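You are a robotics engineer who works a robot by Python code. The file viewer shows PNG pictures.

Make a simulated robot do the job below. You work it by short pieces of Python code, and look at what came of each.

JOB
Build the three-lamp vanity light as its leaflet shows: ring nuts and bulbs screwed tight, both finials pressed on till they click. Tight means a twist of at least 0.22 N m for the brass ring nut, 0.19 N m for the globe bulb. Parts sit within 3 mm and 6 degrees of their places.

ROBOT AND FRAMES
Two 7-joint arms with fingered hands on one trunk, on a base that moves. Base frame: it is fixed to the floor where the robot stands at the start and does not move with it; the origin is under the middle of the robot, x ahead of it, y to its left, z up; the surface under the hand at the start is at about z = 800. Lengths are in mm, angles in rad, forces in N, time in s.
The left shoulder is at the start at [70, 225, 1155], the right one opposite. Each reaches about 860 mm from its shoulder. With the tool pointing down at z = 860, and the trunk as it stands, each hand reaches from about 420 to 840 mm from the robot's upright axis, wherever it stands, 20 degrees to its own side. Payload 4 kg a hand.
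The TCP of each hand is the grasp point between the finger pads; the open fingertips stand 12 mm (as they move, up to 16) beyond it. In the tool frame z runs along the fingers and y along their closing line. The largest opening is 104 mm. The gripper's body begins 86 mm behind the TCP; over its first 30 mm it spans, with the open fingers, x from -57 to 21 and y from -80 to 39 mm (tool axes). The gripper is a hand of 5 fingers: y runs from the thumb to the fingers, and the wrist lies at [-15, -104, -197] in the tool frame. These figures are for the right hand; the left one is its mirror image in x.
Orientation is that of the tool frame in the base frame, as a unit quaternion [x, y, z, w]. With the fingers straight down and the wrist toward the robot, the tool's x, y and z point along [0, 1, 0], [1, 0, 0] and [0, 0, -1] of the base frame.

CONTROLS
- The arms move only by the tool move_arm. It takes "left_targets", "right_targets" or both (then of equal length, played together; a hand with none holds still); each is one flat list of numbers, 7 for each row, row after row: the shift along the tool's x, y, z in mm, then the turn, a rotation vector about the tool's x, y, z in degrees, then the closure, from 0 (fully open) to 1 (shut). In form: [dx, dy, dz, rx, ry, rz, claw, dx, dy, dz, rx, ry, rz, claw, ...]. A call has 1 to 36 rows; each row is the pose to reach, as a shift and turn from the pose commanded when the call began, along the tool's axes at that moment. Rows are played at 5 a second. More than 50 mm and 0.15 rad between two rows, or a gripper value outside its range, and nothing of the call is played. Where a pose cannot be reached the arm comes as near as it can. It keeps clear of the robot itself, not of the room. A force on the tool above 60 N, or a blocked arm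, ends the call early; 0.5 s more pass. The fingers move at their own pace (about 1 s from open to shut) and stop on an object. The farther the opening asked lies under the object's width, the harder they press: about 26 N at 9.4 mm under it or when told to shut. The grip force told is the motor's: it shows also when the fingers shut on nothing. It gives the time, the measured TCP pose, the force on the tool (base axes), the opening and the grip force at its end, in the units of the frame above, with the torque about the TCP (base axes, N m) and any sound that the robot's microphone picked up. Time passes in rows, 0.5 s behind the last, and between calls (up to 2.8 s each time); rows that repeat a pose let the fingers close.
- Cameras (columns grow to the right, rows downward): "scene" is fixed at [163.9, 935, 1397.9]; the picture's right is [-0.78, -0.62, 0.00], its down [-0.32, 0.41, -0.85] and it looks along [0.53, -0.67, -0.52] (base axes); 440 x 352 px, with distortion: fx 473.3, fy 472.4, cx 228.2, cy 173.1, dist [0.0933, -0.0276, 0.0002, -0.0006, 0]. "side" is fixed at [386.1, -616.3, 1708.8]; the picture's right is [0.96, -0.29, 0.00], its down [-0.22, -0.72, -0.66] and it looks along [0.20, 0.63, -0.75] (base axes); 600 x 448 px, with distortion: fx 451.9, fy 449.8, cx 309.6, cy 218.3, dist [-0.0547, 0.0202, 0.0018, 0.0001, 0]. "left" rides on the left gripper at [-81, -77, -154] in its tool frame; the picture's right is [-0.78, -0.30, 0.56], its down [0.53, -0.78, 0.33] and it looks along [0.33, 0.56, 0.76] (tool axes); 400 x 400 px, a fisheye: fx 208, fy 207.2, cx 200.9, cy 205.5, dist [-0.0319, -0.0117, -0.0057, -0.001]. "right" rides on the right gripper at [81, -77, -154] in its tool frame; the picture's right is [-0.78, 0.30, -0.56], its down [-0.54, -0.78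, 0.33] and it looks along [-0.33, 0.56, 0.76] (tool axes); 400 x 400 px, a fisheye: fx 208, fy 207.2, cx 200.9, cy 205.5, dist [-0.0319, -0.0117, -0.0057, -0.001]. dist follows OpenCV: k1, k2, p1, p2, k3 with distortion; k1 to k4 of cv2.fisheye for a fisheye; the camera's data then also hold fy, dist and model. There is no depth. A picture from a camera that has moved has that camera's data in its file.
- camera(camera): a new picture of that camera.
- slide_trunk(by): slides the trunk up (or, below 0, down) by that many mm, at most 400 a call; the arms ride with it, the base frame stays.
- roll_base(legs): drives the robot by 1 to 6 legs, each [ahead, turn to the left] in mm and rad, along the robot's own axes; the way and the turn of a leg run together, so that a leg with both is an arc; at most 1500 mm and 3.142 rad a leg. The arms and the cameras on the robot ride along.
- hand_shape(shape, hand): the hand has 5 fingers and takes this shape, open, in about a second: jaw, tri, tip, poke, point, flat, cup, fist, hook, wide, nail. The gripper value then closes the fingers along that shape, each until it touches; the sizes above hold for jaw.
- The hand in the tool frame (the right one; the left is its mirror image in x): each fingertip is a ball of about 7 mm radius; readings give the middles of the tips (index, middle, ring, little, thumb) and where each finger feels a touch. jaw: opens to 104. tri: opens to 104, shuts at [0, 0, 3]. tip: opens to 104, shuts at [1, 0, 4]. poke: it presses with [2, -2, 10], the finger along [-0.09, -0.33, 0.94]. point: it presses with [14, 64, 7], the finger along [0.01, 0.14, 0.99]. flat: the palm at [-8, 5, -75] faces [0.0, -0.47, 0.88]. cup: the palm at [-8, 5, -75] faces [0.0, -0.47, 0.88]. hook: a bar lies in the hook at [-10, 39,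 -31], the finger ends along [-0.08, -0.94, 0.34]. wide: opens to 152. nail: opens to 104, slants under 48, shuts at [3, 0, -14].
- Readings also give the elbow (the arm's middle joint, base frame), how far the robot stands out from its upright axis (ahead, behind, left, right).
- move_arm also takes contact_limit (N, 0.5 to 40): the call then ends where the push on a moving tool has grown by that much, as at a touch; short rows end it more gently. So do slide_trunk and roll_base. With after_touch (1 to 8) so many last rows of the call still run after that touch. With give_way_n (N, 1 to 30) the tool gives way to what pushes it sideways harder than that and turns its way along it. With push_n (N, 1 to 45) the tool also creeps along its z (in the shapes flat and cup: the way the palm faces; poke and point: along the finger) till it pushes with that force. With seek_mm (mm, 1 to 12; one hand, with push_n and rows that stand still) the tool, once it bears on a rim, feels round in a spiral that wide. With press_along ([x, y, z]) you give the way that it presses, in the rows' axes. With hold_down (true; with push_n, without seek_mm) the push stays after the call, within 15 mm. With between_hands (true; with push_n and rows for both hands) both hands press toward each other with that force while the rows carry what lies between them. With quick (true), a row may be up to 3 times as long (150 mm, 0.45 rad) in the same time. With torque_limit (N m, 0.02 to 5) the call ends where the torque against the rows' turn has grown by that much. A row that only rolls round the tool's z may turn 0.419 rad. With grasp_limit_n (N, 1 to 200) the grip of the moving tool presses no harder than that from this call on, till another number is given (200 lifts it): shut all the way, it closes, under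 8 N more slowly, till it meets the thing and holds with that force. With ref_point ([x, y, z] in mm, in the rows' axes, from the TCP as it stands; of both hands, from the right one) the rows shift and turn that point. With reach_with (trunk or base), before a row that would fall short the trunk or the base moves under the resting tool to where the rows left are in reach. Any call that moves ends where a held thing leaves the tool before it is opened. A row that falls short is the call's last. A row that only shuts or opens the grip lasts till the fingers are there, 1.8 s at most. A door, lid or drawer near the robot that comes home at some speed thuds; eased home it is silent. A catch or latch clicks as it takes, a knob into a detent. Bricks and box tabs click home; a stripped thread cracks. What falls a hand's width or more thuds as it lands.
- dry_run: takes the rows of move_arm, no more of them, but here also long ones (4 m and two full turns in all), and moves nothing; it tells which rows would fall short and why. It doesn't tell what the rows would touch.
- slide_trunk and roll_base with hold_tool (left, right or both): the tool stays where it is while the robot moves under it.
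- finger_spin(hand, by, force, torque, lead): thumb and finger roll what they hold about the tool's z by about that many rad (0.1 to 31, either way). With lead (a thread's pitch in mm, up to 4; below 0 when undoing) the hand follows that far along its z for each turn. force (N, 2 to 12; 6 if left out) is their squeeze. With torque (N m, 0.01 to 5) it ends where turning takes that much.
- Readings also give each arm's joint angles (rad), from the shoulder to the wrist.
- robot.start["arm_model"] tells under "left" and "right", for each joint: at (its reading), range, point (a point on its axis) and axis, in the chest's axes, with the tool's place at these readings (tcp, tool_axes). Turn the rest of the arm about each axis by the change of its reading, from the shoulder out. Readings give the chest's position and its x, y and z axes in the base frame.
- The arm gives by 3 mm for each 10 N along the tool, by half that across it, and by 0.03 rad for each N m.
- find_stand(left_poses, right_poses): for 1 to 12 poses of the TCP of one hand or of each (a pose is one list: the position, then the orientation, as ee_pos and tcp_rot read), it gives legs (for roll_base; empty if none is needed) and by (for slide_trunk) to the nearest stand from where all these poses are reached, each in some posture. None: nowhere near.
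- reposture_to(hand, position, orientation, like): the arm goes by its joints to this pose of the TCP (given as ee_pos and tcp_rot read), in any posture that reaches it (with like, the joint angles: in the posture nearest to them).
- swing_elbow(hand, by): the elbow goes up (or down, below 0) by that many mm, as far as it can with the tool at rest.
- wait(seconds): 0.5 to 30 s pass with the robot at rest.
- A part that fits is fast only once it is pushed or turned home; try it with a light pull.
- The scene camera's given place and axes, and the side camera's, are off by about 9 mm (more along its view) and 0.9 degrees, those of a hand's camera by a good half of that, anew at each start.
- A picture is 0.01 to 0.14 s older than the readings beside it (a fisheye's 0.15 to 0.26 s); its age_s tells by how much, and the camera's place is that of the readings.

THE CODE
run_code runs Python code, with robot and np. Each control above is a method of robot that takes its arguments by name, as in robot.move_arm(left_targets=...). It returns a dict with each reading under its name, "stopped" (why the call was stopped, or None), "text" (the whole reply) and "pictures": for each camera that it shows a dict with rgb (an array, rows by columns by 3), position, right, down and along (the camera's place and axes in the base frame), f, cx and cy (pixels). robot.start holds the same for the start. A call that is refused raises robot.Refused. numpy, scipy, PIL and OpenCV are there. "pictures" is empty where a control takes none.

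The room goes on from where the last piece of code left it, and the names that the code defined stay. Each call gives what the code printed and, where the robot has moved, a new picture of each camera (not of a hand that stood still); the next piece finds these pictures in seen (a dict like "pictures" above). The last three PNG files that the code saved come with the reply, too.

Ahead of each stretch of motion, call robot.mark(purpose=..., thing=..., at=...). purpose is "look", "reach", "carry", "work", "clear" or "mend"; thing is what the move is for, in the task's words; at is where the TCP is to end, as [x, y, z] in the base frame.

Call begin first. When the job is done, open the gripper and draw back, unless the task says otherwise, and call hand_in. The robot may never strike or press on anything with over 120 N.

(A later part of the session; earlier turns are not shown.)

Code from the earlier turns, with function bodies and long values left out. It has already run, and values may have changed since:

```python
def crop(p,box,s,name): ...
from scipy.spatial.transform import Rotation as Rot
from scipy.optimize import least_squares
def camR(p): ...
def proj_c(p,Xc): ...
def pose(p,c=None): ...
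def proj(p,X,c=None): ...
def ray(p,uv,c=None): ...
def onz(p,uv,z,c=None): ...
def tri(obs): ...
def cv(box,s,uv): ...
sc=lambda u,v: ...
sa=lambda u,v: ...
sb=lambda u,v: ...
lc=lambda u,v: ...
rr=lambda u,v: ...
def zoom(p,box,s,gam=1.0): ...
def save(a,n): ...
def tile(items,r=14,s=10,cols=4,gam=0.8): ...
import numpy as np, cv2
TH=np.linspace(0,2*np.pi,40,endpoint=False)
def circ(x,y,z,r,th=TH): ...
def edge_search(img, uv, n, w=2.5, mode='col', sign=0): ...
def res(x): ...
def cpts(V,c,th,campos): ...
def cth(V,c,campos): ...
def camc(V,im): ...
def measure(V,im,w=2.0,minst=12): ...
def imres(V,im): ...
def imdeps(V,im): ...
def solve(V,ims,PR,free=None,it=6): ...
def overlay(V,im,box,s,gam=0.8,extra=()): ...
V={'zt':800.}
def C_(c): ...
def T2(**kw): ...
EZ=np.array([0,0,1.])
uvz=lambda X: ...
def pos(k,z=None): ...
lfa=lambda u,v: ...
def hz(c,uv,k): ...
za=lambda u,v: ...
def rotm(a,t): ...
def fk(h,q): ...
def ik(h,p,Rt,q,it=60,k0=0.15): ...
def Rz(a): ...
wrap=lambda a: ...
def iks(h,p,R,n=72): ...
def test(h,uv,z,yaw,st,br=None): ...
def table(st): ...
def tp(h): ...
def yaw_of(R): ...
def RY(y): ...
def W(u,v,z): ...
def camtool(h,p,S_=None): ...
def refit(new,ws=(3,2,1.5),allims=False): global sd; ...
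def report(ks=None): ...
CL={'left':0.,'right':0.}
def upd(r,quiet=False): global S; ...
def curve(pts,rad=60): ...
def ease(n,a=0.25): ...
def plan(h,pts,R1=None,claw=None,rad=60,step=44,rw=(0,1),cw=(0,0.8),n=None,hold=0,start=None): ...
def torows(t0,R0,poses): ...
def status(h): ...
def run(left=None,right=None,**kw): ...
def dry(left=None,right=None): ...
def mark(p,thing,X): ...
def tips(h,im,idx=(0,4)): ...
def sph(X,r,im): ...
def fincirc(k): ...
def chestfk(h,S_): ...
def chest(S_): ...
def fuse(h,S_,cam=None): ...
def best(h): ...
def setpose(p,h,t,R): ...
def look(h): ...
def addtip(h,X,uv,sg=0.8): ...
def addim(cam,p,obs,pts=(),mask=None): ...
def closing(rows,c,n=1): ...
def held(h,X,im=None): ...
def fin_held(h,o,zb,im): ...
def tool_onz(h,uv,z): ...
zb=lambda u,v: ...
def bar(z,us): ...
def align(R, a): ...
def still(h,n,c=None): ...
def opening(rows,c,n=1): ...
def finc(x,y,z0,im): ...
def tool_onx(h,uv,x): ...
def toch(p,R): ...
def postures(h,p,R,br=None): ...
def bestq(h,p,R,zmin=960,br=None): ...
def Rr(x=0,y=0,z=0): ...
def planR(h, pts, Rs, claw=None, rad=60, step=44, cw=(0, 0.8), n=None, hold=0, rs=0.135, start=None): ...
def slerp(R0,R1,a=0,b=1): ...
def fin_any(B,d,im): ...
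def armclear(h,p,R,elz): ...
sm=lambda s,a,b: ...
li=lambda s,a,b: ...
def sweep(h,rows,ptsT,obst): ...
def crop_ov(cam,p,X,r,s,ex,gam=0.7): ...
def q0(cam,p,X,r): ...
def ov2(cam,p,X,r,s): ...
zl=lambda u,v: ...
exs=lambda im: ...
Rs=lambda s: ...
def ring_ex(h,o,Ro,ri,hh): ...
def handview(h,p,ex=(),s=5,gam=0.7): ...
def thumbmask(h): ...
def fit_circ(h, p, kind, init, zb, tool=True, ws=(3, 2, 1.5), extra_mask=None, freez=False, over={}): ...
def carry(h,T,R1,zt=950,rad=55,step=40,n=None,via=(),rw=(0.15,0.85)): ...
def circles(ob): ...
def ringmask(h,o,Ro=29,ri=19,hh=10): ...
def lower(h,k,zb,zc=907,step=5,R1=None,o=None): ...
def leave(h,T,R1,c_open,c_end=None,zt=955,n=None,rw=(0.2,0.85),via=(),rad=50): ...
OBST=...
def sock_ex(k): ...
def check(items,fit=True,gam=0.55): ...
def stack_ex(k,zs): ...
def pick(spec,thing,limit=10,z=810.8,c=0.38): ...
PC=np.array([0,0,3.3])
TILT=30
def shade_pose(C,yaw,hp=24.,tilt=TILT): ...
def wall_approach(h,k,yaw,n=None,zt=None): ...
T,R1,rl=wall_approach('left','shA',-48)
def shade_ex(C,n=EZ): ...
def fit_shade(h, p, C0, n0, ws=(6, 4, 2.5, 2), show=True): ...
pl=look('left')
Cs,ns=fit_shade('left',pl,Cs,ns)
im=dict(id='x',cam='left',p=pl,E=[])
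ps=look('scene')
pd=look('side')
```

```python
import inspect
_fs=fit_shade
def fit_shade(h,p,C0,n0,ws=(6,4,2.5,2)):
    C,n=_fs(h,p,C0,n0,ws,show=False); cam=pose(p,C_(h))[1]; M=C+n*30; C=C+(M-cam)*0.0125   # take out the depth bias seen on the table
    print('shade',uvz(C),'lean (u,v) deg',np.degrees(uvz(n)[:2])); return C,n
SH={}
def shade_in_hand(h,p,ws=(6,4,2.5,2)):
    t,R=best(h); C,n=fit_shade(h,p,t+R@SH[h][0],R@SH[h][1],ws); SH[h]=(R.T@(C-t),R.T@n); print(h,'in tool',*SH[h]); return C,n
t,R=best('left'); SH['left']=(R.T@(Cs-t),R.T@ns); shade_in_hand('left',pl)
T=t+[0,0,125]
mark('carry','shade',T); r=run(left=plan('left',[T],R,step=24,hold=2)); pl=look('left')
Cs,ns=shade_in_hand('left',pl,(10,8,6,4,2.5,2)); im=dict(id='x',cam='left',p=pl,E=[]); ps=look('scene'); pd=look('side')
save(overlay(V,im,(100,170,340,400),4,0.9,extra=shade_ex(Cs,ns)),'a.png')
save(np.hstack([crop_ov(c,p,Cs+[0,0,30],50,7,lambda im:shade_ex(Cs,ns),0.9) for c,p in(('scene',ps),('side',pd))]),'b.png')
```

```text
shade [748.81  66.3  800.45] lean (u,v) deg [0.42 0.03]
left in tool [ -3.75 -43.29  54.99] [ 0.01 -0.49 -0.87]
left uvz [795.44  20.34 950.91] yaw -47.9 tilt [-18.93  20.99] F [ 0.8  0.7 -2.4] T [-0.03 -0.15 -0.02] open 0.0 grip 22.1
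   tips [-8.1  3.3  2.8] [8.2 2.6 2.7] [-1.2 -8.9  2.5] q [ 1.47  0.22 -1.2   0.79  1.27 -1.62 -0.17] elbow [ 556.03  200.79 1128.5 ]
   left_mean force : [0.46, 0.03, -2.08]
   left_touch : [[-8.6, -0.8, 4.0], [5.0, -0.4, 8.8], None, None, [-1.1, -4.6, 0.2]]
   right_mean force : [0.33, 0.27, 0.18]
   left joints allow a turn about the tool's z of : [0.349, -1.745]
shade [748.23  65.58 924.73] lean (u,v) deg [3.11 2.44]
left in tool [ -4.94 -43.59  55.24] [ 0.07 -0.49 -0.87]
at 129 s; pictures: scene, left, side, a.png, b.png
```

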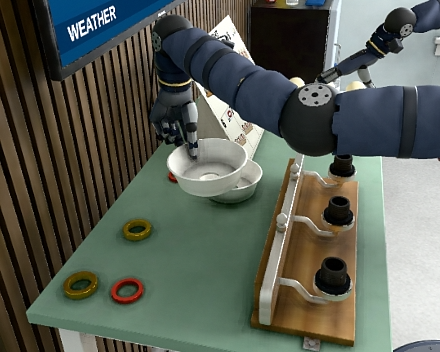

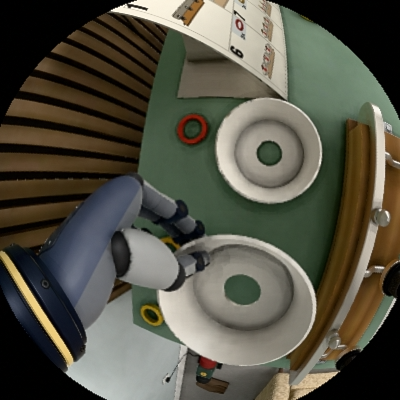

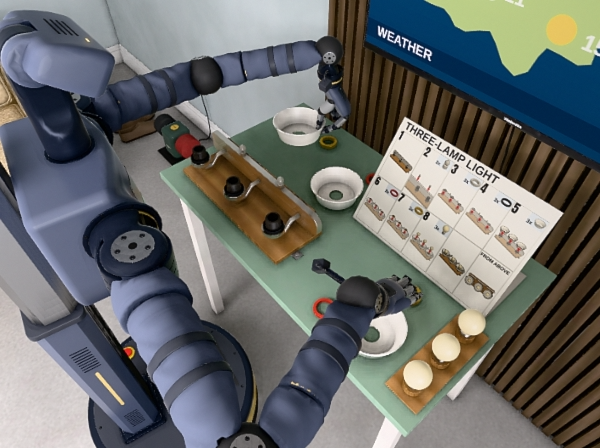

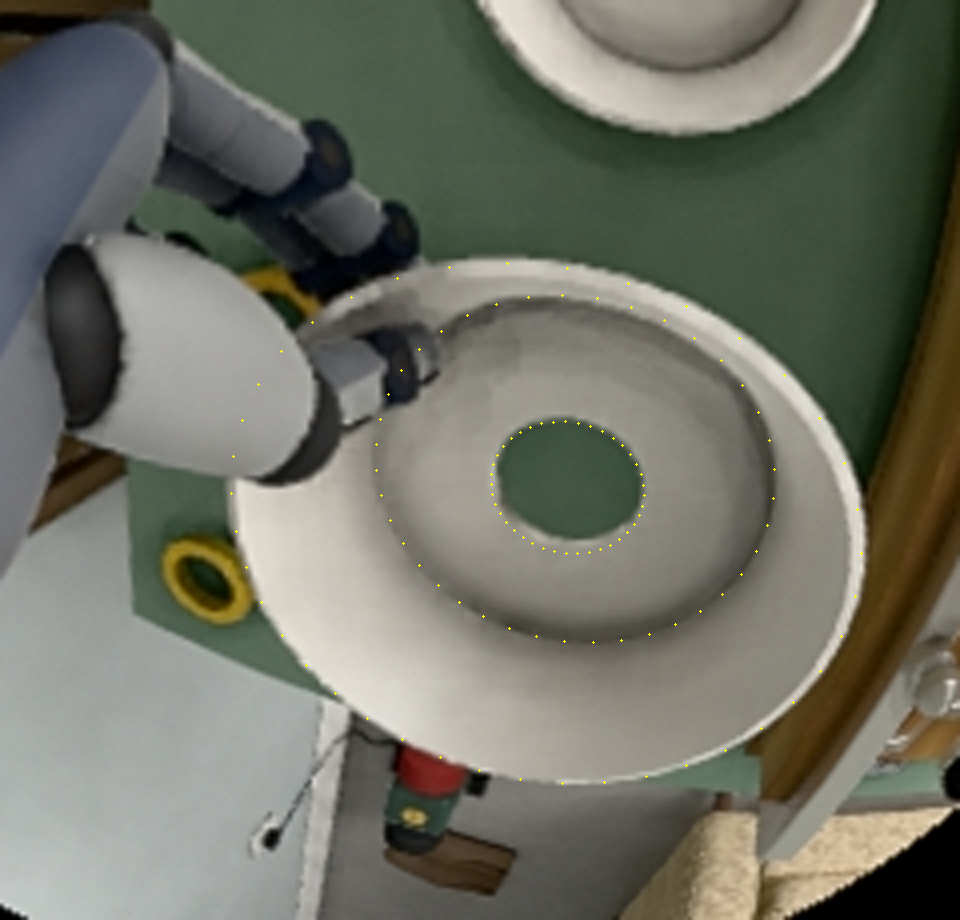

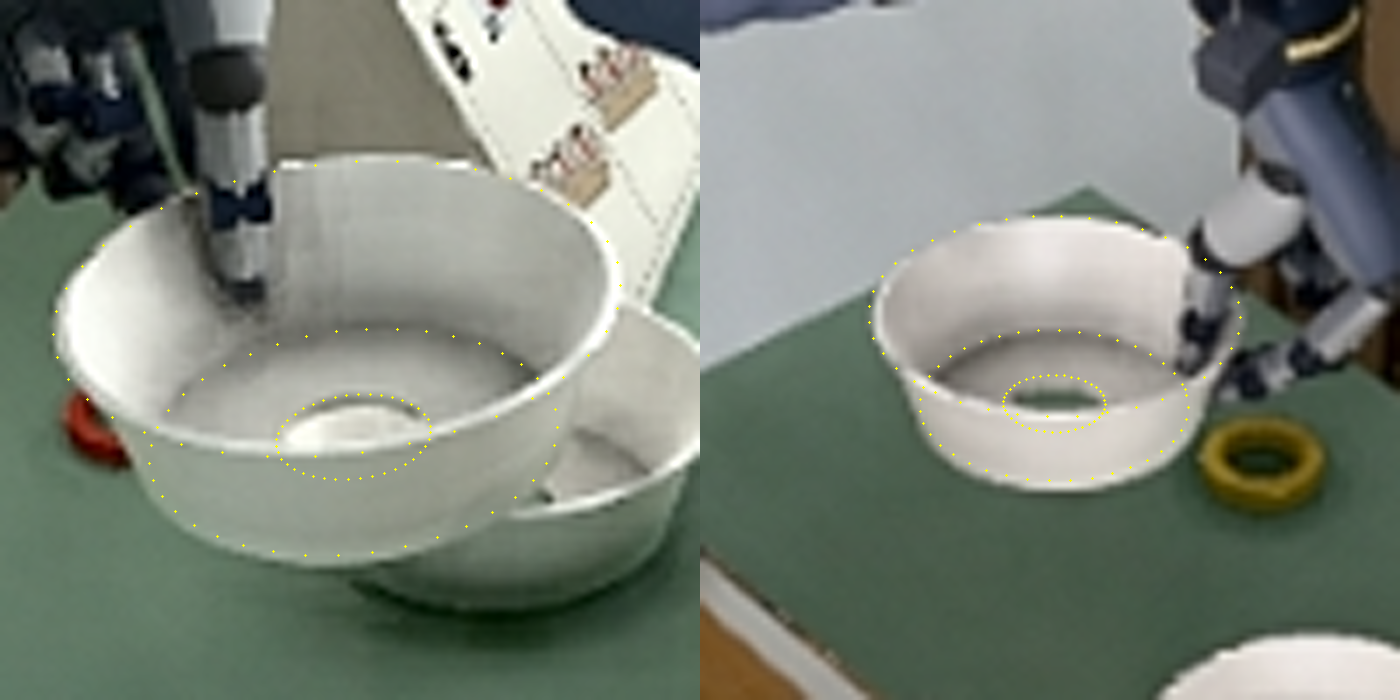

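```python
def fit_shade(h,p,C0,n0,ws=(6,4,2.5,2),mask=None):
    c=C_(h); img=p['rgb'].astype(np.float32); m=thumbmask(h); cam=pose(p,c)[1]
    R0=align(np.eye(3),-np.array(n0)).T; x=np.r_[C0,0,0]; d=R0.T@(cam-C0); a=np.arctan2(d[1],d[0]); L=np.radians(np.linspace(-75,75,11))
    def pts(x,z,r_,th): return circ(0,0,z,r_,th)@(Rot.from_rotvec([x[3],x[4],0]).as_matrix()@R0).T+x[:3]
    CS=[(46.2,73.8,-1,np.linspace(0,2*np.pi,60,endpoint=False)),(3.7,20.3,1,a+L),(0.3,20.3,1,a+np.pi+L)]
    for w in ws:
        E=[]
        for z,r_,sg,th in CS:
            uv=proj(p,pts(x,z,r_,th),c); tg=proj(p,pts(x,z,r_,th+.01),c)-uv; n=np.c_[tg[:,1],-tg[:,0]]; n/=np.linalg.norm(n,axis=1)[:,None]; n*=np.sign(((uv-proj(p,pts(x,z,0,th[:1]),c))*n).sum(1))[:,None]
            off,st=edge_search(img,uv,n,w,sign=sg); ok=(st>25)&~m(uv)&(np.hypot(uv[:,0]-201,uv[:,1]-205)<203)&(uv[:,1]<396)
            E.append((z,r_,th[ok],(uv+off[:,None]*n)[ok],n[ok]))
        f=lambda x:np.concatenate([((proj(p,pts(x,z,r_,th),c)-q)*n).sum(1) for z,r_,th,q,n in E if len(th)])
        s=least_squares(f,x,loss='soft_l1',f_scale=0.4,x_scale=[1,1,1,.02,.02]); x=s.x
    n=(Rot.from_rotvec([x[3],x[4],0]).as_matrix()@R0)[:,2]
    print('shade',uvz(x[:3]),'lean (u,v) deg',np.degrees(uvz(n)[:2]),'pts',[len(e[2]) for e in E],'med',round(float(np.median(np.abs(s.fun))),2))
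    return x[:3],n
Cs,ns=shade_in_hand('left',pl)
def shade_carry(h,k,yaw,zb=913,zt=952,n=None,via=(),rw=(0.1,0.8)):
    t,R=best(h); c,a=SH[h]; R1=align(RY(yaw)@Rr(x=TILT),-a); C0=t+R@c; T=pos(k,zb)
    rows=planR(h,[np.r_[C0[:2],zt],*via,np.r_[T[:2],zt],T],slerp(R,R1,*rw),rad=40,step=32,n=n,rs=0.11,start=(C0,R))
    # rows above move the shade's foot; turn them into rows of the TCP
    poses=[]
    for row in rows:
        Rk=R@Rot.from_rotvec(np.radians(row[3:6])).as_matrix(); poses.append((C0+R@row[:3]-Rk@c,Rk,row[6]))
    return poses[-1][0],torows(t,R,poses)
T,rl=shade_carry('left','sock2',-90,zt=958); print(len(rl),np.linalg.norm(np.diff(rl[:,:3],axis=0),axis=1).max()); dry(left=rl)
mark('carry','shade',T); r=run(left=rl); pl=look('left')
Cs,ns=shade_in_hand('left',pl); print('socket',uvz(pos('sock2'))); im=dict(id='x',cam='left',p=pl,E=[])
save(overlay(V,im,(140,210,330,380),6,0.9,extra=shade_ex(Cs,ns)+sock_ex('sock2')+[circ(*pos('sock2')[:2],904.3,15)]),'a.png')
```

```text
shade [748.31  64.41 925.88] lean (u,v) deg [3.08 3.15] pts [50, 11, 11] med 0.27
left in tool [ -5.66 -43.35  53.79] [ 0.08 -0.5  -0.86]
13 34.33527695408712
DRY every row is in reach
left fingertips at the last pose, as now bent (base frame): [[470.0, 192.0, 935.0], [484.0, 198.0, 936.0], [507.0, 178.0, 1001.0], [518.0, 182.0, 1005.0], [472.0, 203.0, 942.0]]
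left uvz [514.1  -15.6  939.83] yaw -87.7 tilt [ 3.49 28.48] F [ 0.2 -0.6 -2.1] T [-0.1  -0.06 -0.03] open 0.0 grip 22.2
   tips [-7.6  2.9  2.7] [8.2 2.6 2.7] [ 0.  -9.1  2.1] q [ 1.39  0.47 -1.35  2.09  1.41 -1.66  0.14] elbow [ 542.69  280.56 1101.5 ]
   left_touch : [[-4.9, -1.2, 4.5], [5.5, -0.1, 10.2], None, None, [-0.1, -5.0, 0.9]]
   left joints allow a turn about the tool's z of : [3.142, -2.618]
shade [509.47  48.88 914.12] lean (u,v) deg [-0.26 -0.  ] pts [49, 11, 11] med 0.2
left in tool [ -6.33 -43.17  53.9 ] [ 0.07 -0.5  -0.87]
socket [511.07  49.03 904.98]
at 132 s; pictures: scene, left, side, a.png
```

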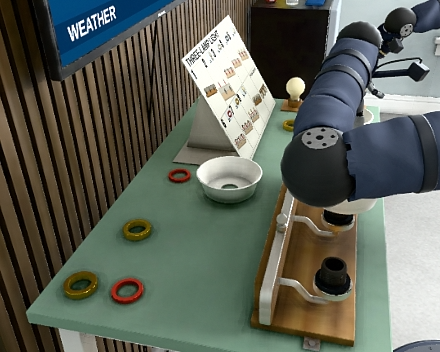

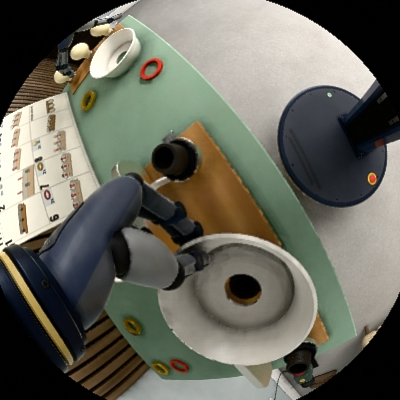

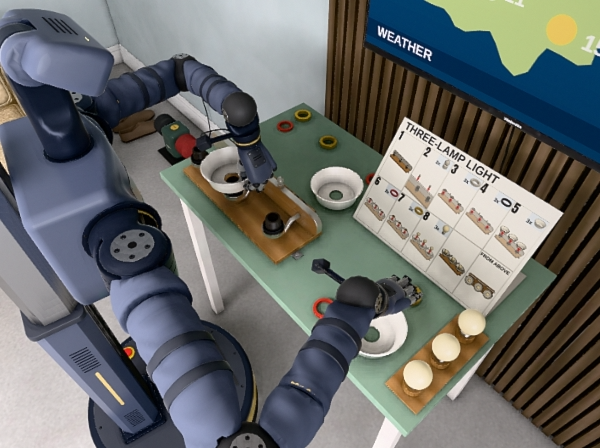

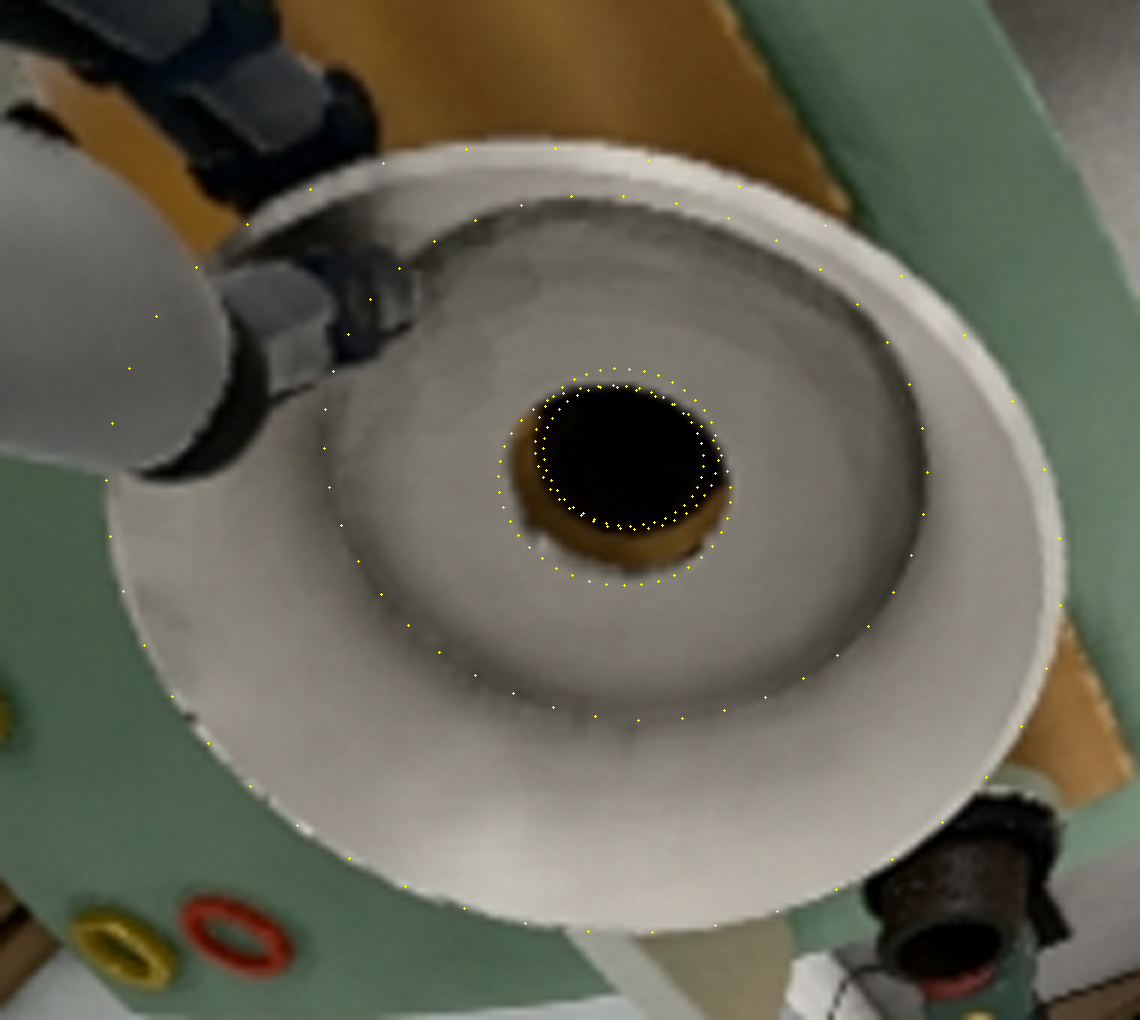

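```python
def shade_lower(h,k,zb=874):
    t,R=best(h); R1=align(R,-SH[h][1]); return lower(h,k,zb,zc=908,step=4.5,R1=R1,o=SH[h][0])
mark('carry','shade',best('left')[0]-[0,0,36]); r=run(left=shade_lower('left','sock2'),contact_limit=4); pl=look('left')
Cs,ns=shade_in_hand('left',pl); im=dict(id='x',cam='left',p=pl,E=[]); pd=look('side')
save(overlay(V,im,(140,210,330,380),5,0.9,extra=shade_ex(Cs,ns)),'a.png'); save(crop_ov('side',pd,Cs+[0,0,20],45,9,None,0.9),'b.png')
```

```text
left uvz [516.83 -15.79 899.98] yaw -87.7 tilt [ 3.26 28.72] F [-0.2 -0.9  0.6] T [-0.05  0.    0.  ] open 0.0 grip 22.2
   tips [-7.6  2.9  2.7] [8.2 2.6 2.7] [ 0.1 -7.3  2.4] q [ 1.32  0.48 -1.41  2.07  1.31 -1.6   0.12] elbow [ 538.32  281.3  1082.5 ]
   left_touch : [[-5.7, -1.1, 3.7], [6.3, -1.3, 5.9], None, None, [-0.6, -4.1, 0.7]]
   left joints allow a turn about the tool's z of : [3.142, -2.618]
shade [512.28  49.68 879.11] lean (u,v) deg [ 1.04 -4.41] pts [49, 11, 2] med 0.17
left in tool [ -5.65 -46.42  50.74] [ 0.08 -0.43 -0.9 ]
at 134 s; pictures: scene, left, side, a.png, b.png
```

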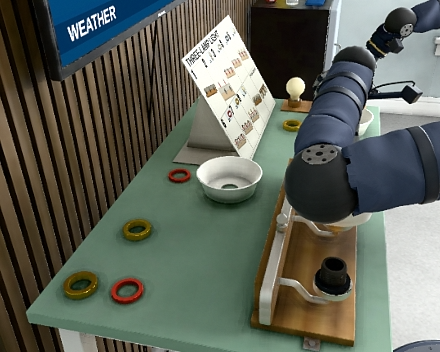

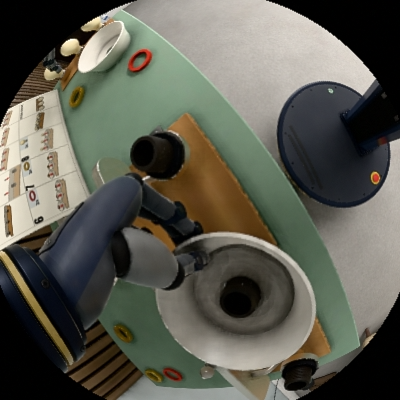

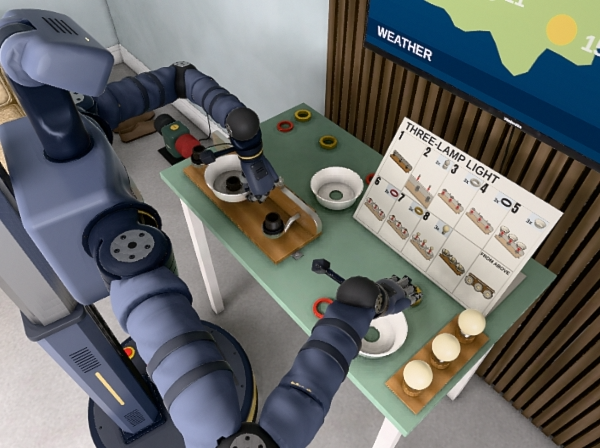

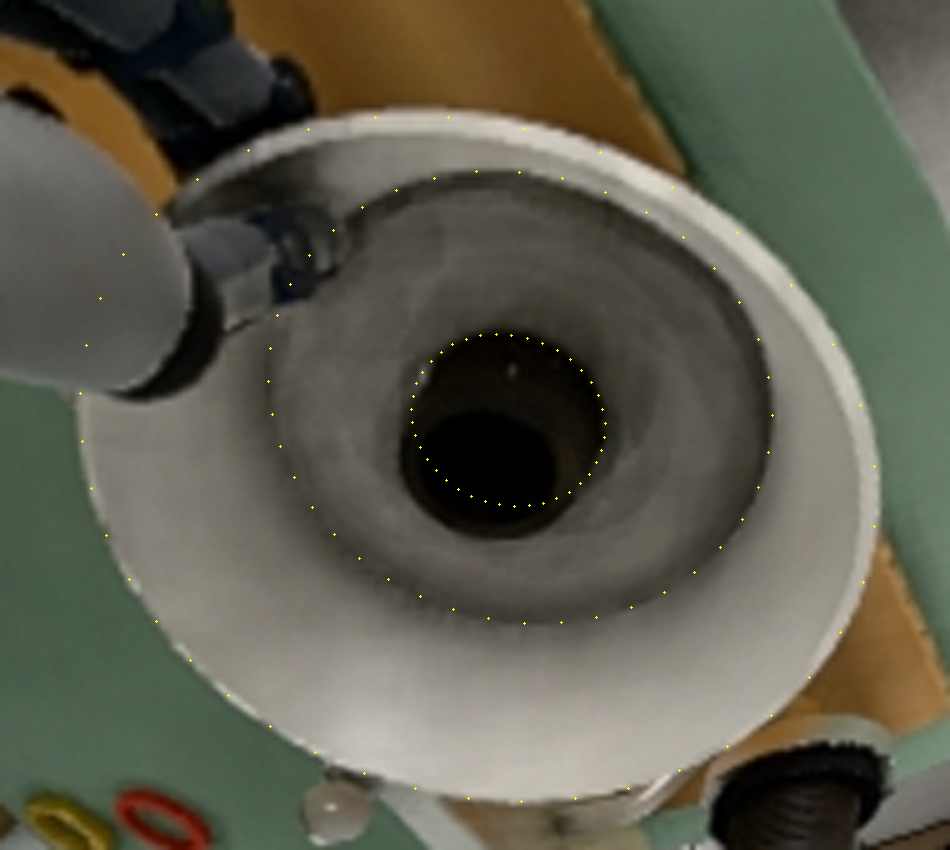

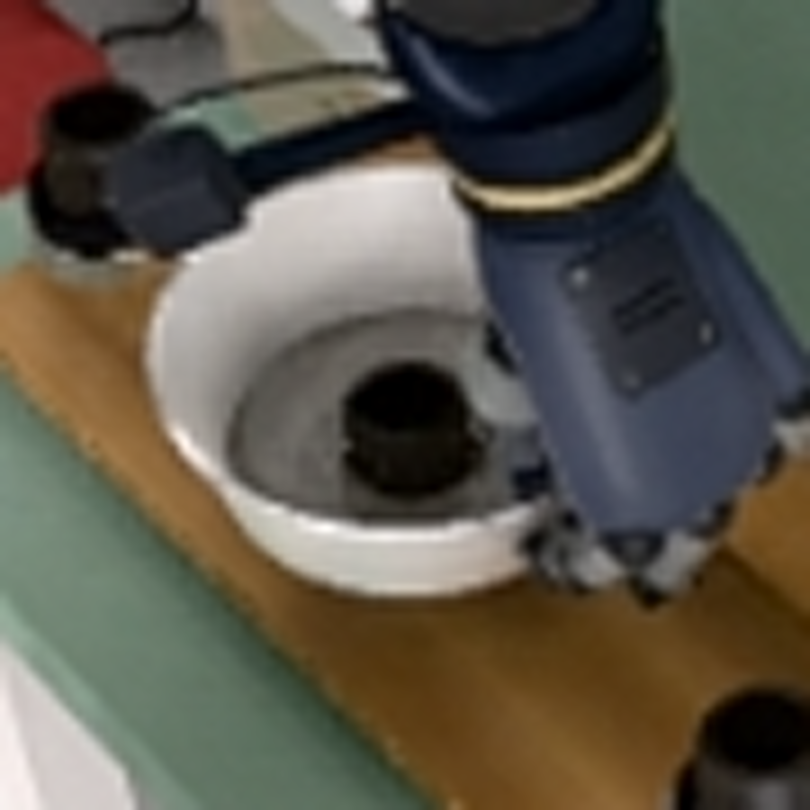

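```python
def wall_up(yaw): return RY(yaw)[:,1]*np.sin(np.radians(19))+EZ*np.cos(np.radians(19))
def yawpath(R,y0,y1,a,b,t0=TILT,t1=TILT):
    E0=Rot.from_matrix(R@(RY(y0)@Rr(x=t0)).T).as_rotvec()
    return lambda s:Rot.from_rotvec(E0*(1-li(s,a,b))).as_matrix()@RY(y0+(y1-y0)*li(s,a,b))@Rr(x=t0+(t1-t0)*li(s,a,b))
mark('reach','shade',shade_pose(pos('shC',800),-5)[0]); r=upd(robot.hand_shape(shape='tri',hand='right')); CL['right']=0.; look('left'); look('right')
t,R=best('left'); T,R1,er=shade_pose(pos('shB',V['zt']),70); up=wall_up(70); CL['left']=0.79
rl=planR('left',[t+wall_up(-88)*78,W(640,-30,985),T+up*90,T],yawpath(R,-88,70,0.13,0.8),rad=35,step=30)
rl=np.vstack([np.r_[R.T@[0,0,2.5],0,0,0,0.9],np.r_[R.T@[0,0,3],0,0,0,0.79],rl])
Tr,R1r,rr_=wall_approach('right','shC',-5,n=14); print(len(rl),len(rr_)); dry(left=rl,right=rr_)
print(sweep('left',rl,{'tcp':[0,0,12],'fing':[0,25,8],'pip':[0,48,-28]},OBST))
mark('reach','shade',T); r=run(left=rl,right=rr_); pl=look('left'); pr=look('right'); ps=look('scene')
for h,p,k in(('left',pl,'shB'),('right',pr,'shC')):
    C,n=fit_shade(h,p,pos(k,800),EZ); t,R=best(h); SH[h]=(R.T@(C-t),R.T@n); print(uvz(pos(k)),SH[h])
C,n=fit_shade('scene',ps,pos('sock2',878),EZ) if False else (pos('sock2',878),EZ)
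pd=look('side'); save(np.hstack([crop_ov(c,p,C+[0,0,25],48,7,lambda im:shade_ex(C,n),0.9) for c,p in(('scene',ps),('side',pd))]),'b.png')
```

```text
32 14
DRY every row is in reach
left fingertips at the last pose, as now bent (base frame): [[728.0, 285.0, 822.0], [711.0, 284.0, 822.0], [692.0, 311.0, 885.0], [681.0, 311.0, 890.0], [720.0, 276.0, 829.0]]
right fingertips at the last pose, as now bent (base frame): [[764.0, -167.0, 795.0], [769.0, -184.0, 794.0], [748.0, -209.0, 877.0], [753.0, -220.0, 883.0], [671.0, -209.0, 855.0]]
{('tcp', 's2'): 41, ('tcp', 's3'): 84, ('tcp', 'f2'): 49, ('fing', 's2'): 65, ('fing', 's3'): 59, ('fing', 'f2'): 40, ('pip', 's3'): 29, ('pip', 'f2'): 69}
left uvz [774.27 -34.28 824.7 ] yaw 70.1 tilt [ -9.61 -26.88] F [-0.3 -0.2 -0.7] T [-0.01  0.    0.01] open 20.9 grip 0.0
   tips [-7.8 18.4  4. ] [ 7.9 17.6  4.7] [  1.2 -19.2   3.7] q [ 1.28  0.23 -1.33  0.98  1.13 -1.61  2.09] elbow [ 547.66  199.93 1063.1 ]
right uvz [ 578.74 -468.99  827.58] yaw -5.3 tilt [-28.36   2.54] F [-0.2  0.2  0.2] T [-0.01  0.01  0.  ] open 20.3 grip 0.2
   tips [ 8.1 18.   4.3] [-8.3 18.1  4.2] [  0.5 -18.7   4.2] q [ 1.45  1.08 -1.71  1.53 -1.68  1.21 -2.72] elbow [ 292.86 -558.8  1128.1 ]
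   left joints allow a turn about the tool's z of : [2.793, -0.524]
   right joints allow a turn about the tool's z of : [2.269, -0.175]
shade [749.29 -96.15 799.44] lean (u,v) deg [0.06 0.3 ] pts [50, 10, 10] med 0.14
[751.05 -96.11 802.76] (array([  2.11, -44.41,  55.95]), array([-0.  , -0.49, -0.87]))
shade [ 511.99 -463.44  801.05] lean (u,v) deg [ 0.3  -0.08] pts [50, 10, 11] med 0.12
[ 514.   -462.43  802.39] (array([ -1.11, -44.54,  56.69]), array([-0.  , -0.49, -0.87]))
at 142 s; pictures: scene, right, left, side, b.png
```

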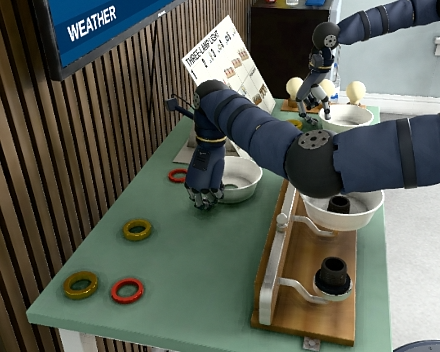

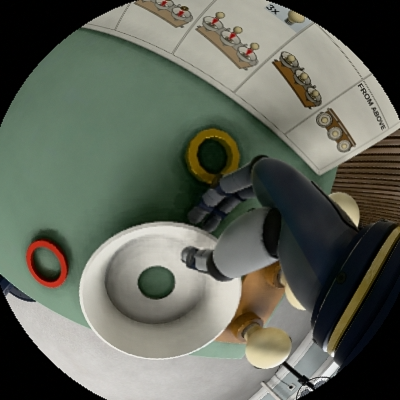

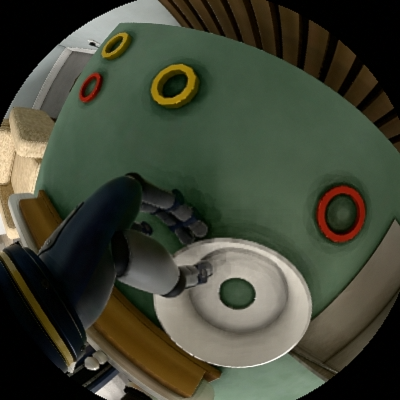

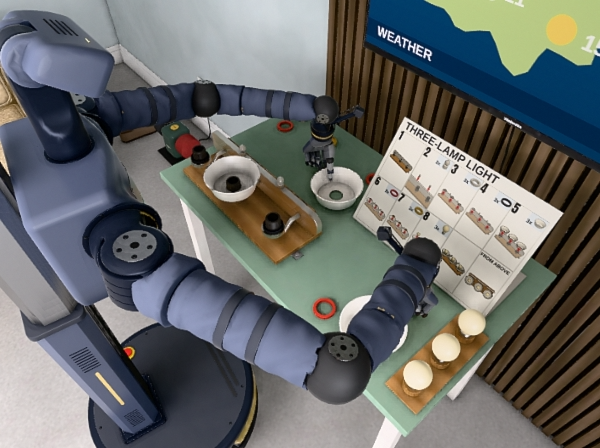

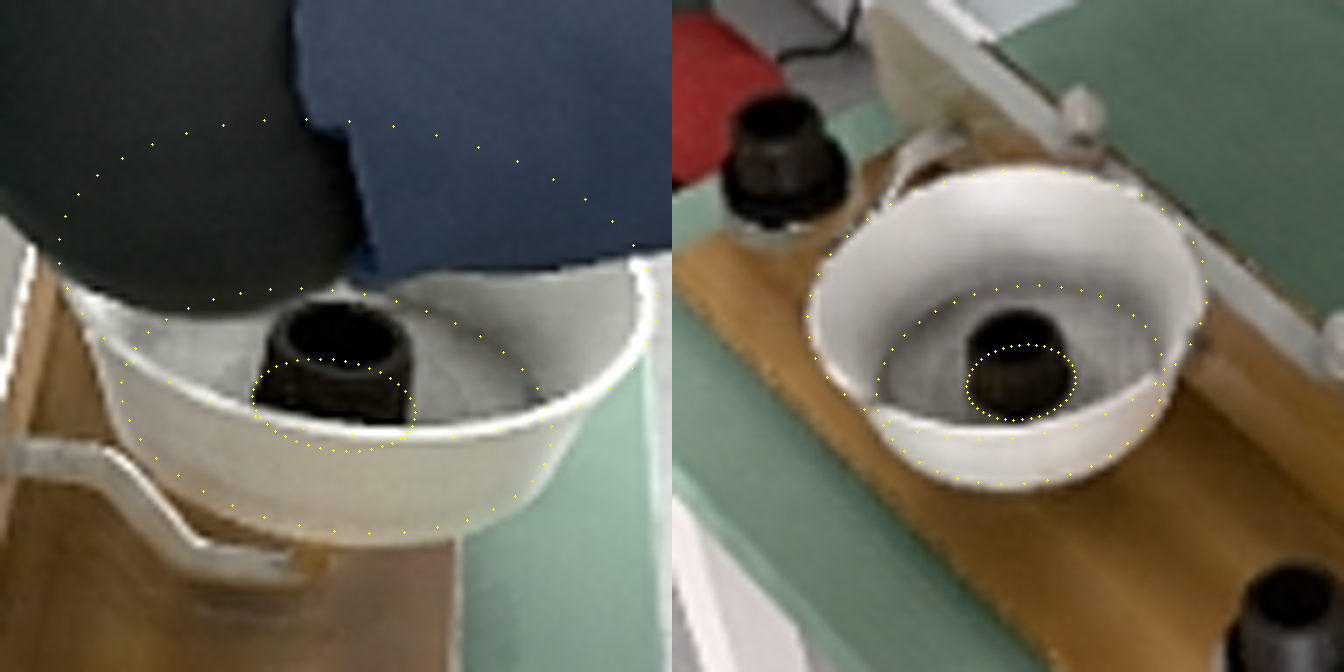

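```python
cl=np.array([[0,0,0,0,0,0,c] for c in(0.9,1,1,1)])
mark('reach','shade',best('left')[0]); r=run(left=cl,right=cl,grasp_limit_n=22); pl=look('left'); pr=look('right')
for h,p in(('left',pl),('right',pr)): shade_in_hand(h,p)
T,rl=shade_carry('left','sock1',70,zb=920,zt=965,rw=(0.2,0.8)); Tr,rr_=shade_carry('right','sock3',-65,zb=920,zt=955,n=len(rl),rw=(0.15,0.8)); print(len(rl),len(rr_)); dry(left=rl,right=rr_)
OB2={'sh2':(pos('sock2',925),73),'f1':(pos('stud1',922),9),'f2':(pos('stud2',922),9),'b':(pos('bulb3',892),28),'b2':(pos('bulb2',892),28)}
def rimpts(h): 
    c,a=SH[h]; e1=np.cross(a,[1,0,0]); e1/=np.linalg.norm(e1); e2=np.cross(a,e1)
    return {f'{nm}{i}':c+a*z+r_*(np.cos(x)*e1+np.sin(x)*e2) for i,x in enumerate(TH[::4]) for nm,z,r_ in(('foot',0,57),('rim',46,73))}
for h,rw in(('left',rl),('right',rr_)):
    s=sweep(h,rw,rimpts(h),OB2); print(h,sorted(s.items(),key=lambda kv:kv[1])[:4])
mark('carry','shade',T); r=run(left=rl,right=rr_); pl=look('left'); pr=look('right'); out=[]
for h,p,k in(('left',pl,'sock1'),('right',pr,'sock3')):
    C,n=shade_in_hand(h,p,(10,8,6,4,2.5,2)); print('socket',uvz(pos(k)))
    out.append(overlay(V,dict(id='x',cam=h,p=p,E=[]),(140,210,330,380) if h=='left' else (65,200,255,370),4,0.9,extra=shade_ex(C,n)+sock_ex(k)))
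save(np.hstack(out),'a.png')
```

```text
left uvz [774.31 -34.19 824.2 ] yaw 70.0 tilt [ -9.72 -26.68] F [ 0.3 -0.1  0.5] T [ 0.14  0.02 -0.01] open 0.0 grip 22.1
   tips [-7.8  2.   3. ] [8.2 3.  3.2] [-1.2 -9.9  2.7] q [ 1.28  0.23 -1.34  0.98  1.13 -1.61  2.09] elbow [ 543.34  203.5  1057.2 ]
right uvz [ 579.13 -468.35  828.01] yaw -5.2 tilt [-28.24   2.48] F [-0.4  1.4  1.7] T [ 0.01 -0.08 -0.04] open 0.2 grip 17.5
   tips [8.6 5.3 3.2] [-8.4  5.4  2.8] [-0.3 -9.2  2.9] q [ 1.45  1.08 -1.71  1.53 -1.68  1.21 -2.72] elbow [ 292.86 -558.8  1128.1 ]
   left_mean force : [0.11, -0.06, 0.1]
   left_touch : [[-7.2, -2.2, 4.0], [5.0, -1.0, 7.6], None, None, [0.5, -5.9, 0.1]]
   right_mean force : [-0.42, 0.03, 0.64]
   right_touch : [[6.8, 0.5, 4.3], [-6.2, 0.2, 7.6], None, None, [-0.1, -3.9, 0.8]]
   left joints allow a turn about the tool's z of : [2.793, -0.524]
   right joints allow a turn about the tool's z of : [2.269, -0.175]
shade [749.75 -95.34 800.09] lean (u,v) deg [-0.29  0.84] pts [49, 10, 10] med 0.12
left in tool [  1.72 -44.9   54.22] [ 0.01 -0.48 -0.87]
shade [ 515.38 -468.07  800.53] lean (u,v) deg [ 0.16 -0.13] pts [50, 9, 9] med 0.12
right in tool [ -5.66 -41.65  55.23] [-0.   -0.49 -0.87]
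22 22
DRY every row is in reach
left fingertips at the last pose, as now bent (base frame): [[382.0, 475.0, 942.0], [366.0, 474.0, 941.0], [348.0, 498.0, 1003.0], [336.0, 498.0, 1008.0], [376.0, 464.0, 948.0]]
right fingertips at the last pose, as now bent (base frame): [[575.0, 64.0, 942.0], [565.0, 52.0, 942.0], [572.0, 24.0, 1006.0], [566.0, 14.0, 1011.0], [561.0, 66.0, 949.0]]
left [(('foot0', 'sh2'), 40), (('foot8', 'sh2'), 40), (('foot9', 'sh2'), 40), (('foot1', 'sh2'), 41)]
right [(('rim2', 'b'), 38), (('foot9', 'sh2'), 42), (('rim3', 'b'), 45), (('foot0', 'sh2'), 48)]
left uvz [534.92 280.13 945.28] yaw 70.6 tilt [ -9.97 -26.1 ] F [-0.5 -0.3 -3.2] T [0.14 0.04 0.01] open 0.0 grip 22.0
   tips [-8.6  1.7  3.9] [8.9 1.8 3.4] [-0.1 -8.9  2.4] q [ 1.51  1.53 -1.44  2.25  1.5  -1.7   2.08] elbow [ 309.12  509.   1149.3 ]
right uvz [ 544.57 -176.94  945.6 ] yaw -65.0 tilt [-12.1   25.56] F [ 0.6  0.4 -2.5] T [-0.1  -0.13  0.01] open 0.0 grip 21.9
   tips [9.3 6.  4.9] [-9.3  4.7  2.3] [ 0.8 -7.1  2.7] q [ 1.71  0.64 -1.66  2.02 -1.57  1.61 -0.78] elbow [ 411.95 -473.54 1188.9 ]
   left_touch : [[-7.0, -1.8, 4.5], [5.7, -1.5, 7.9], None, None, [-0.1, -5.6, -0.1]]
   right_touch : [[8.4, 1.5, 5.0], [-5.8, 1.1, 8.4], None, None, [0.3, -3.4, -0.1]]
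   left joints allow a turn about the tool's z of : [4.712, -1.047]
   right joints allow a turn about the tool's z of : [4.538, -1.745]
shade [511.03 219.06 919.98] lean (u,v) deg [-2.46  0.78] pts [36, 10, 10] med 0.14
left in tool [  1.71 -44.9   54.14] [ 0.06 -0.49 -0.87]
socket [511.86 219.62 906.34]
shade [ 516.43 -119.43  916.27] lean (u,v) deg [2.13 1.86] pts [32, 10, 9] med 0.26
right in tool [ -0.86 -40.1   57.41] [ 0.04 -0.5  -0.86]
socket [ 511.14 -120.93  903.69]
at 150 s; pictures: scene, right, left, side, a.png
```

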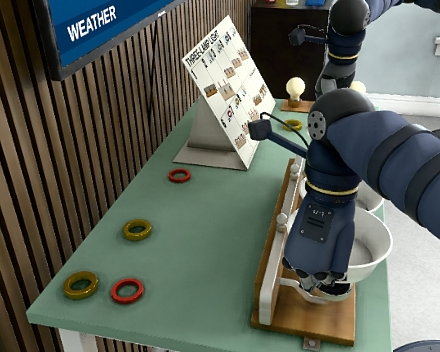

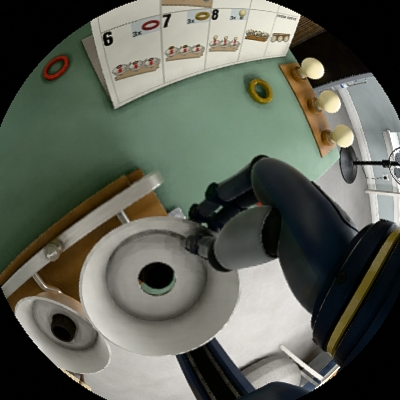

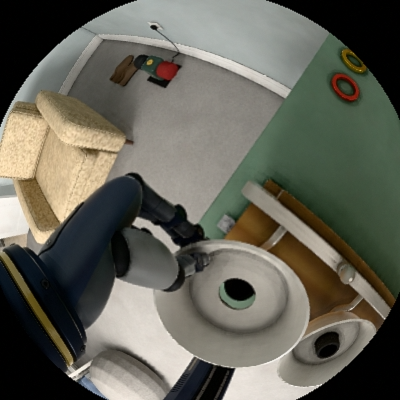

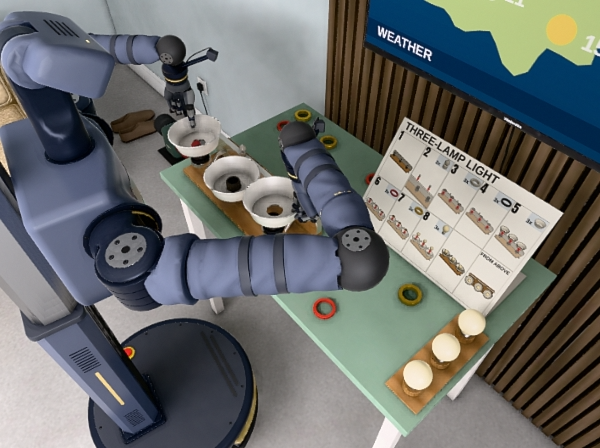

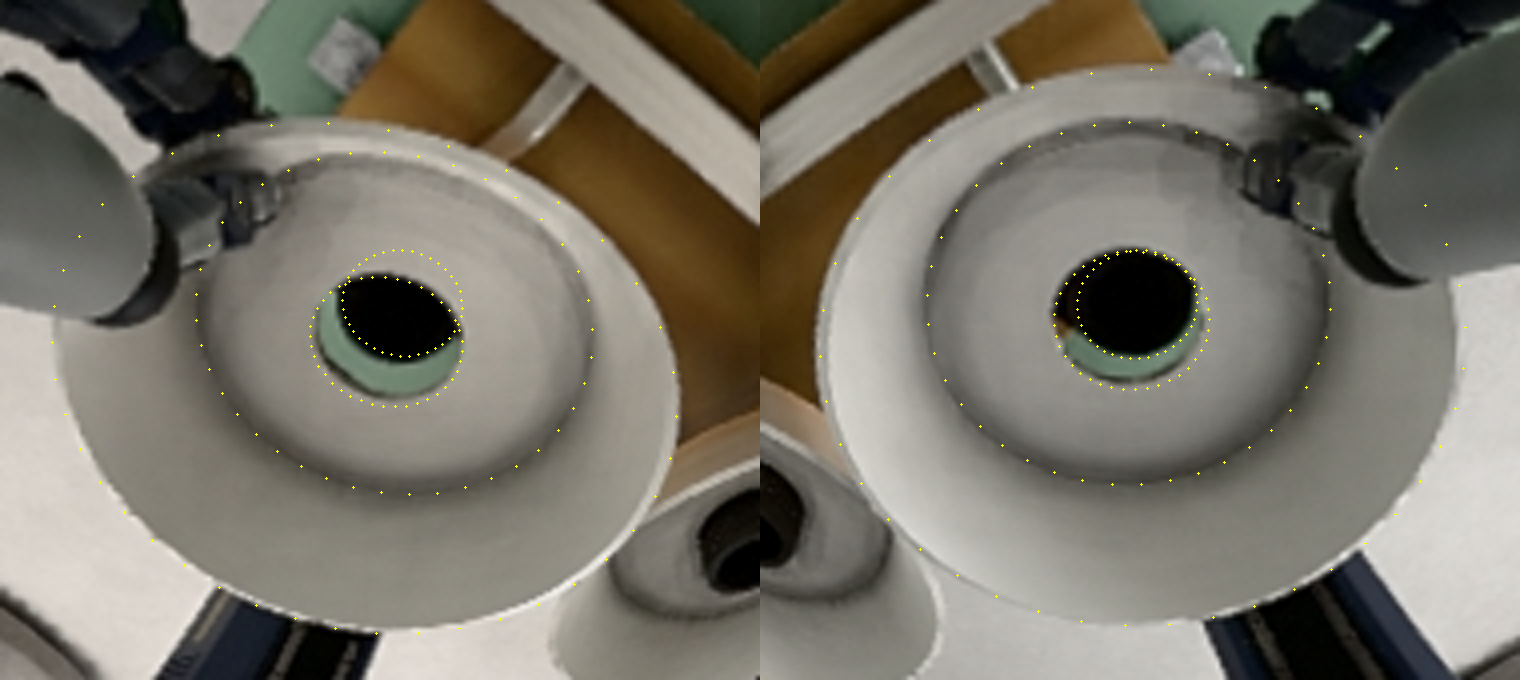

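```python
def fit_shade(h,p,C0,n0,ws=(6,4,2.5,2),rim_sign=-1):
    c=C_(h); img=p['rgb'].astype(np.float32); m=thumbmask(h); cam=pose(p,c)[1]
    R0=align(np.eye(3),-np.array(n0)).T; x=np.r_[C0,0,0]; d=R0.T@(cam-C0); a=np.arctan2(d[1],d[0]); L=np.radians(np.linspace(-75,75,11))
    def pts(x,z,r_,th): return circ(0,0,z,r_,th)@(Rot.from_rotvec([x[3],x[4],0]).as_matrix()@R0).T+x[:3]
    CS=[(46.2,73.6,rim_sign,np.linspace(0,2*np.pi,60,endpoint=False)),(3.7,20.0,1,a+L),(0.3,20.0,1,a+np.pi+L)]
    for w in ws:
        E=[]
        for z,r_,sg,th in CS:
            uv=proj(p,pts(x,z,r_,th),c); tg=proj(p,pts(x,z,r_,th+.01),c)-uv; n=np.c_[tg[:,1],-tg[:,0]]; n/=np.linalg.norm(n,axis=1)[:,None]; n*=np.sign(((uv-proj(p,pts(x,z,0,th[:1]),c))*n).sum(1))[:,None]
            off,st=edge_search(img,uv,n,w,sign=sg); ok=(st>25)&~m(uv)&(np.hypot(uv[:,0]-201,uv[:,1]-205)<203)&(uv[:,1]<396)
            E.append((z,r_,th[ok],(uv+off[:,None]*n)[ok],n[ok]))
        f=lambda x:np.concatenate([((proj(p,pts(x,z,r_,th),c)-q)*n).sum(1) for z,r_,th,q,n in E if len(th)])
        s=least_squares(f,x,loss='soft_l1',f_scale=0.4,x_scale=[1,1,1,.02,.02]); x=s.x
    n=(Rot.from_rotvec([x[3],x[4],0]).as_matrix()@R0)[:,2]
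    print('shade',uvz(x[:3]),'lean (u,v) deg',np.degrees(uvz(n)[:2]),'pts',[len(e[2]) for e in E],'med',round(float(np.median(np.abs(s.fun))),2))
    return x[:3],n
out=[]
for h,p,k in(('left',pl,'sock1'),('right',pr,'sock3')):
    t,R=best(h); C,n=fit_shade(h,p,t+R@SH[h][0],R@SH[h][1],(4,3,2.5,2),0); SH[h]=(R.T@(C-t),R.T@n)
    out.append(overlay(V,dict(id='x',cam=h,p=p,E=[]),(140,210,330,380) if h=='left' else (65,200,255,370),4,0.9,extra=shade_ex(C,n)+sock_ex(k)))
save(np.hstack(out),'a.png')
```

```text
shade [510.89 218.34 918.29] lean (u,v) deg [-2.47  1.29] pts [49, 10, 10] med 0.44
shade [ 516.24 -118.42  914.77] lean (u,v) deg [2.34 0.84] pts [49, 10, 9] med 0.57
at 150 s; pictures: a.png
```

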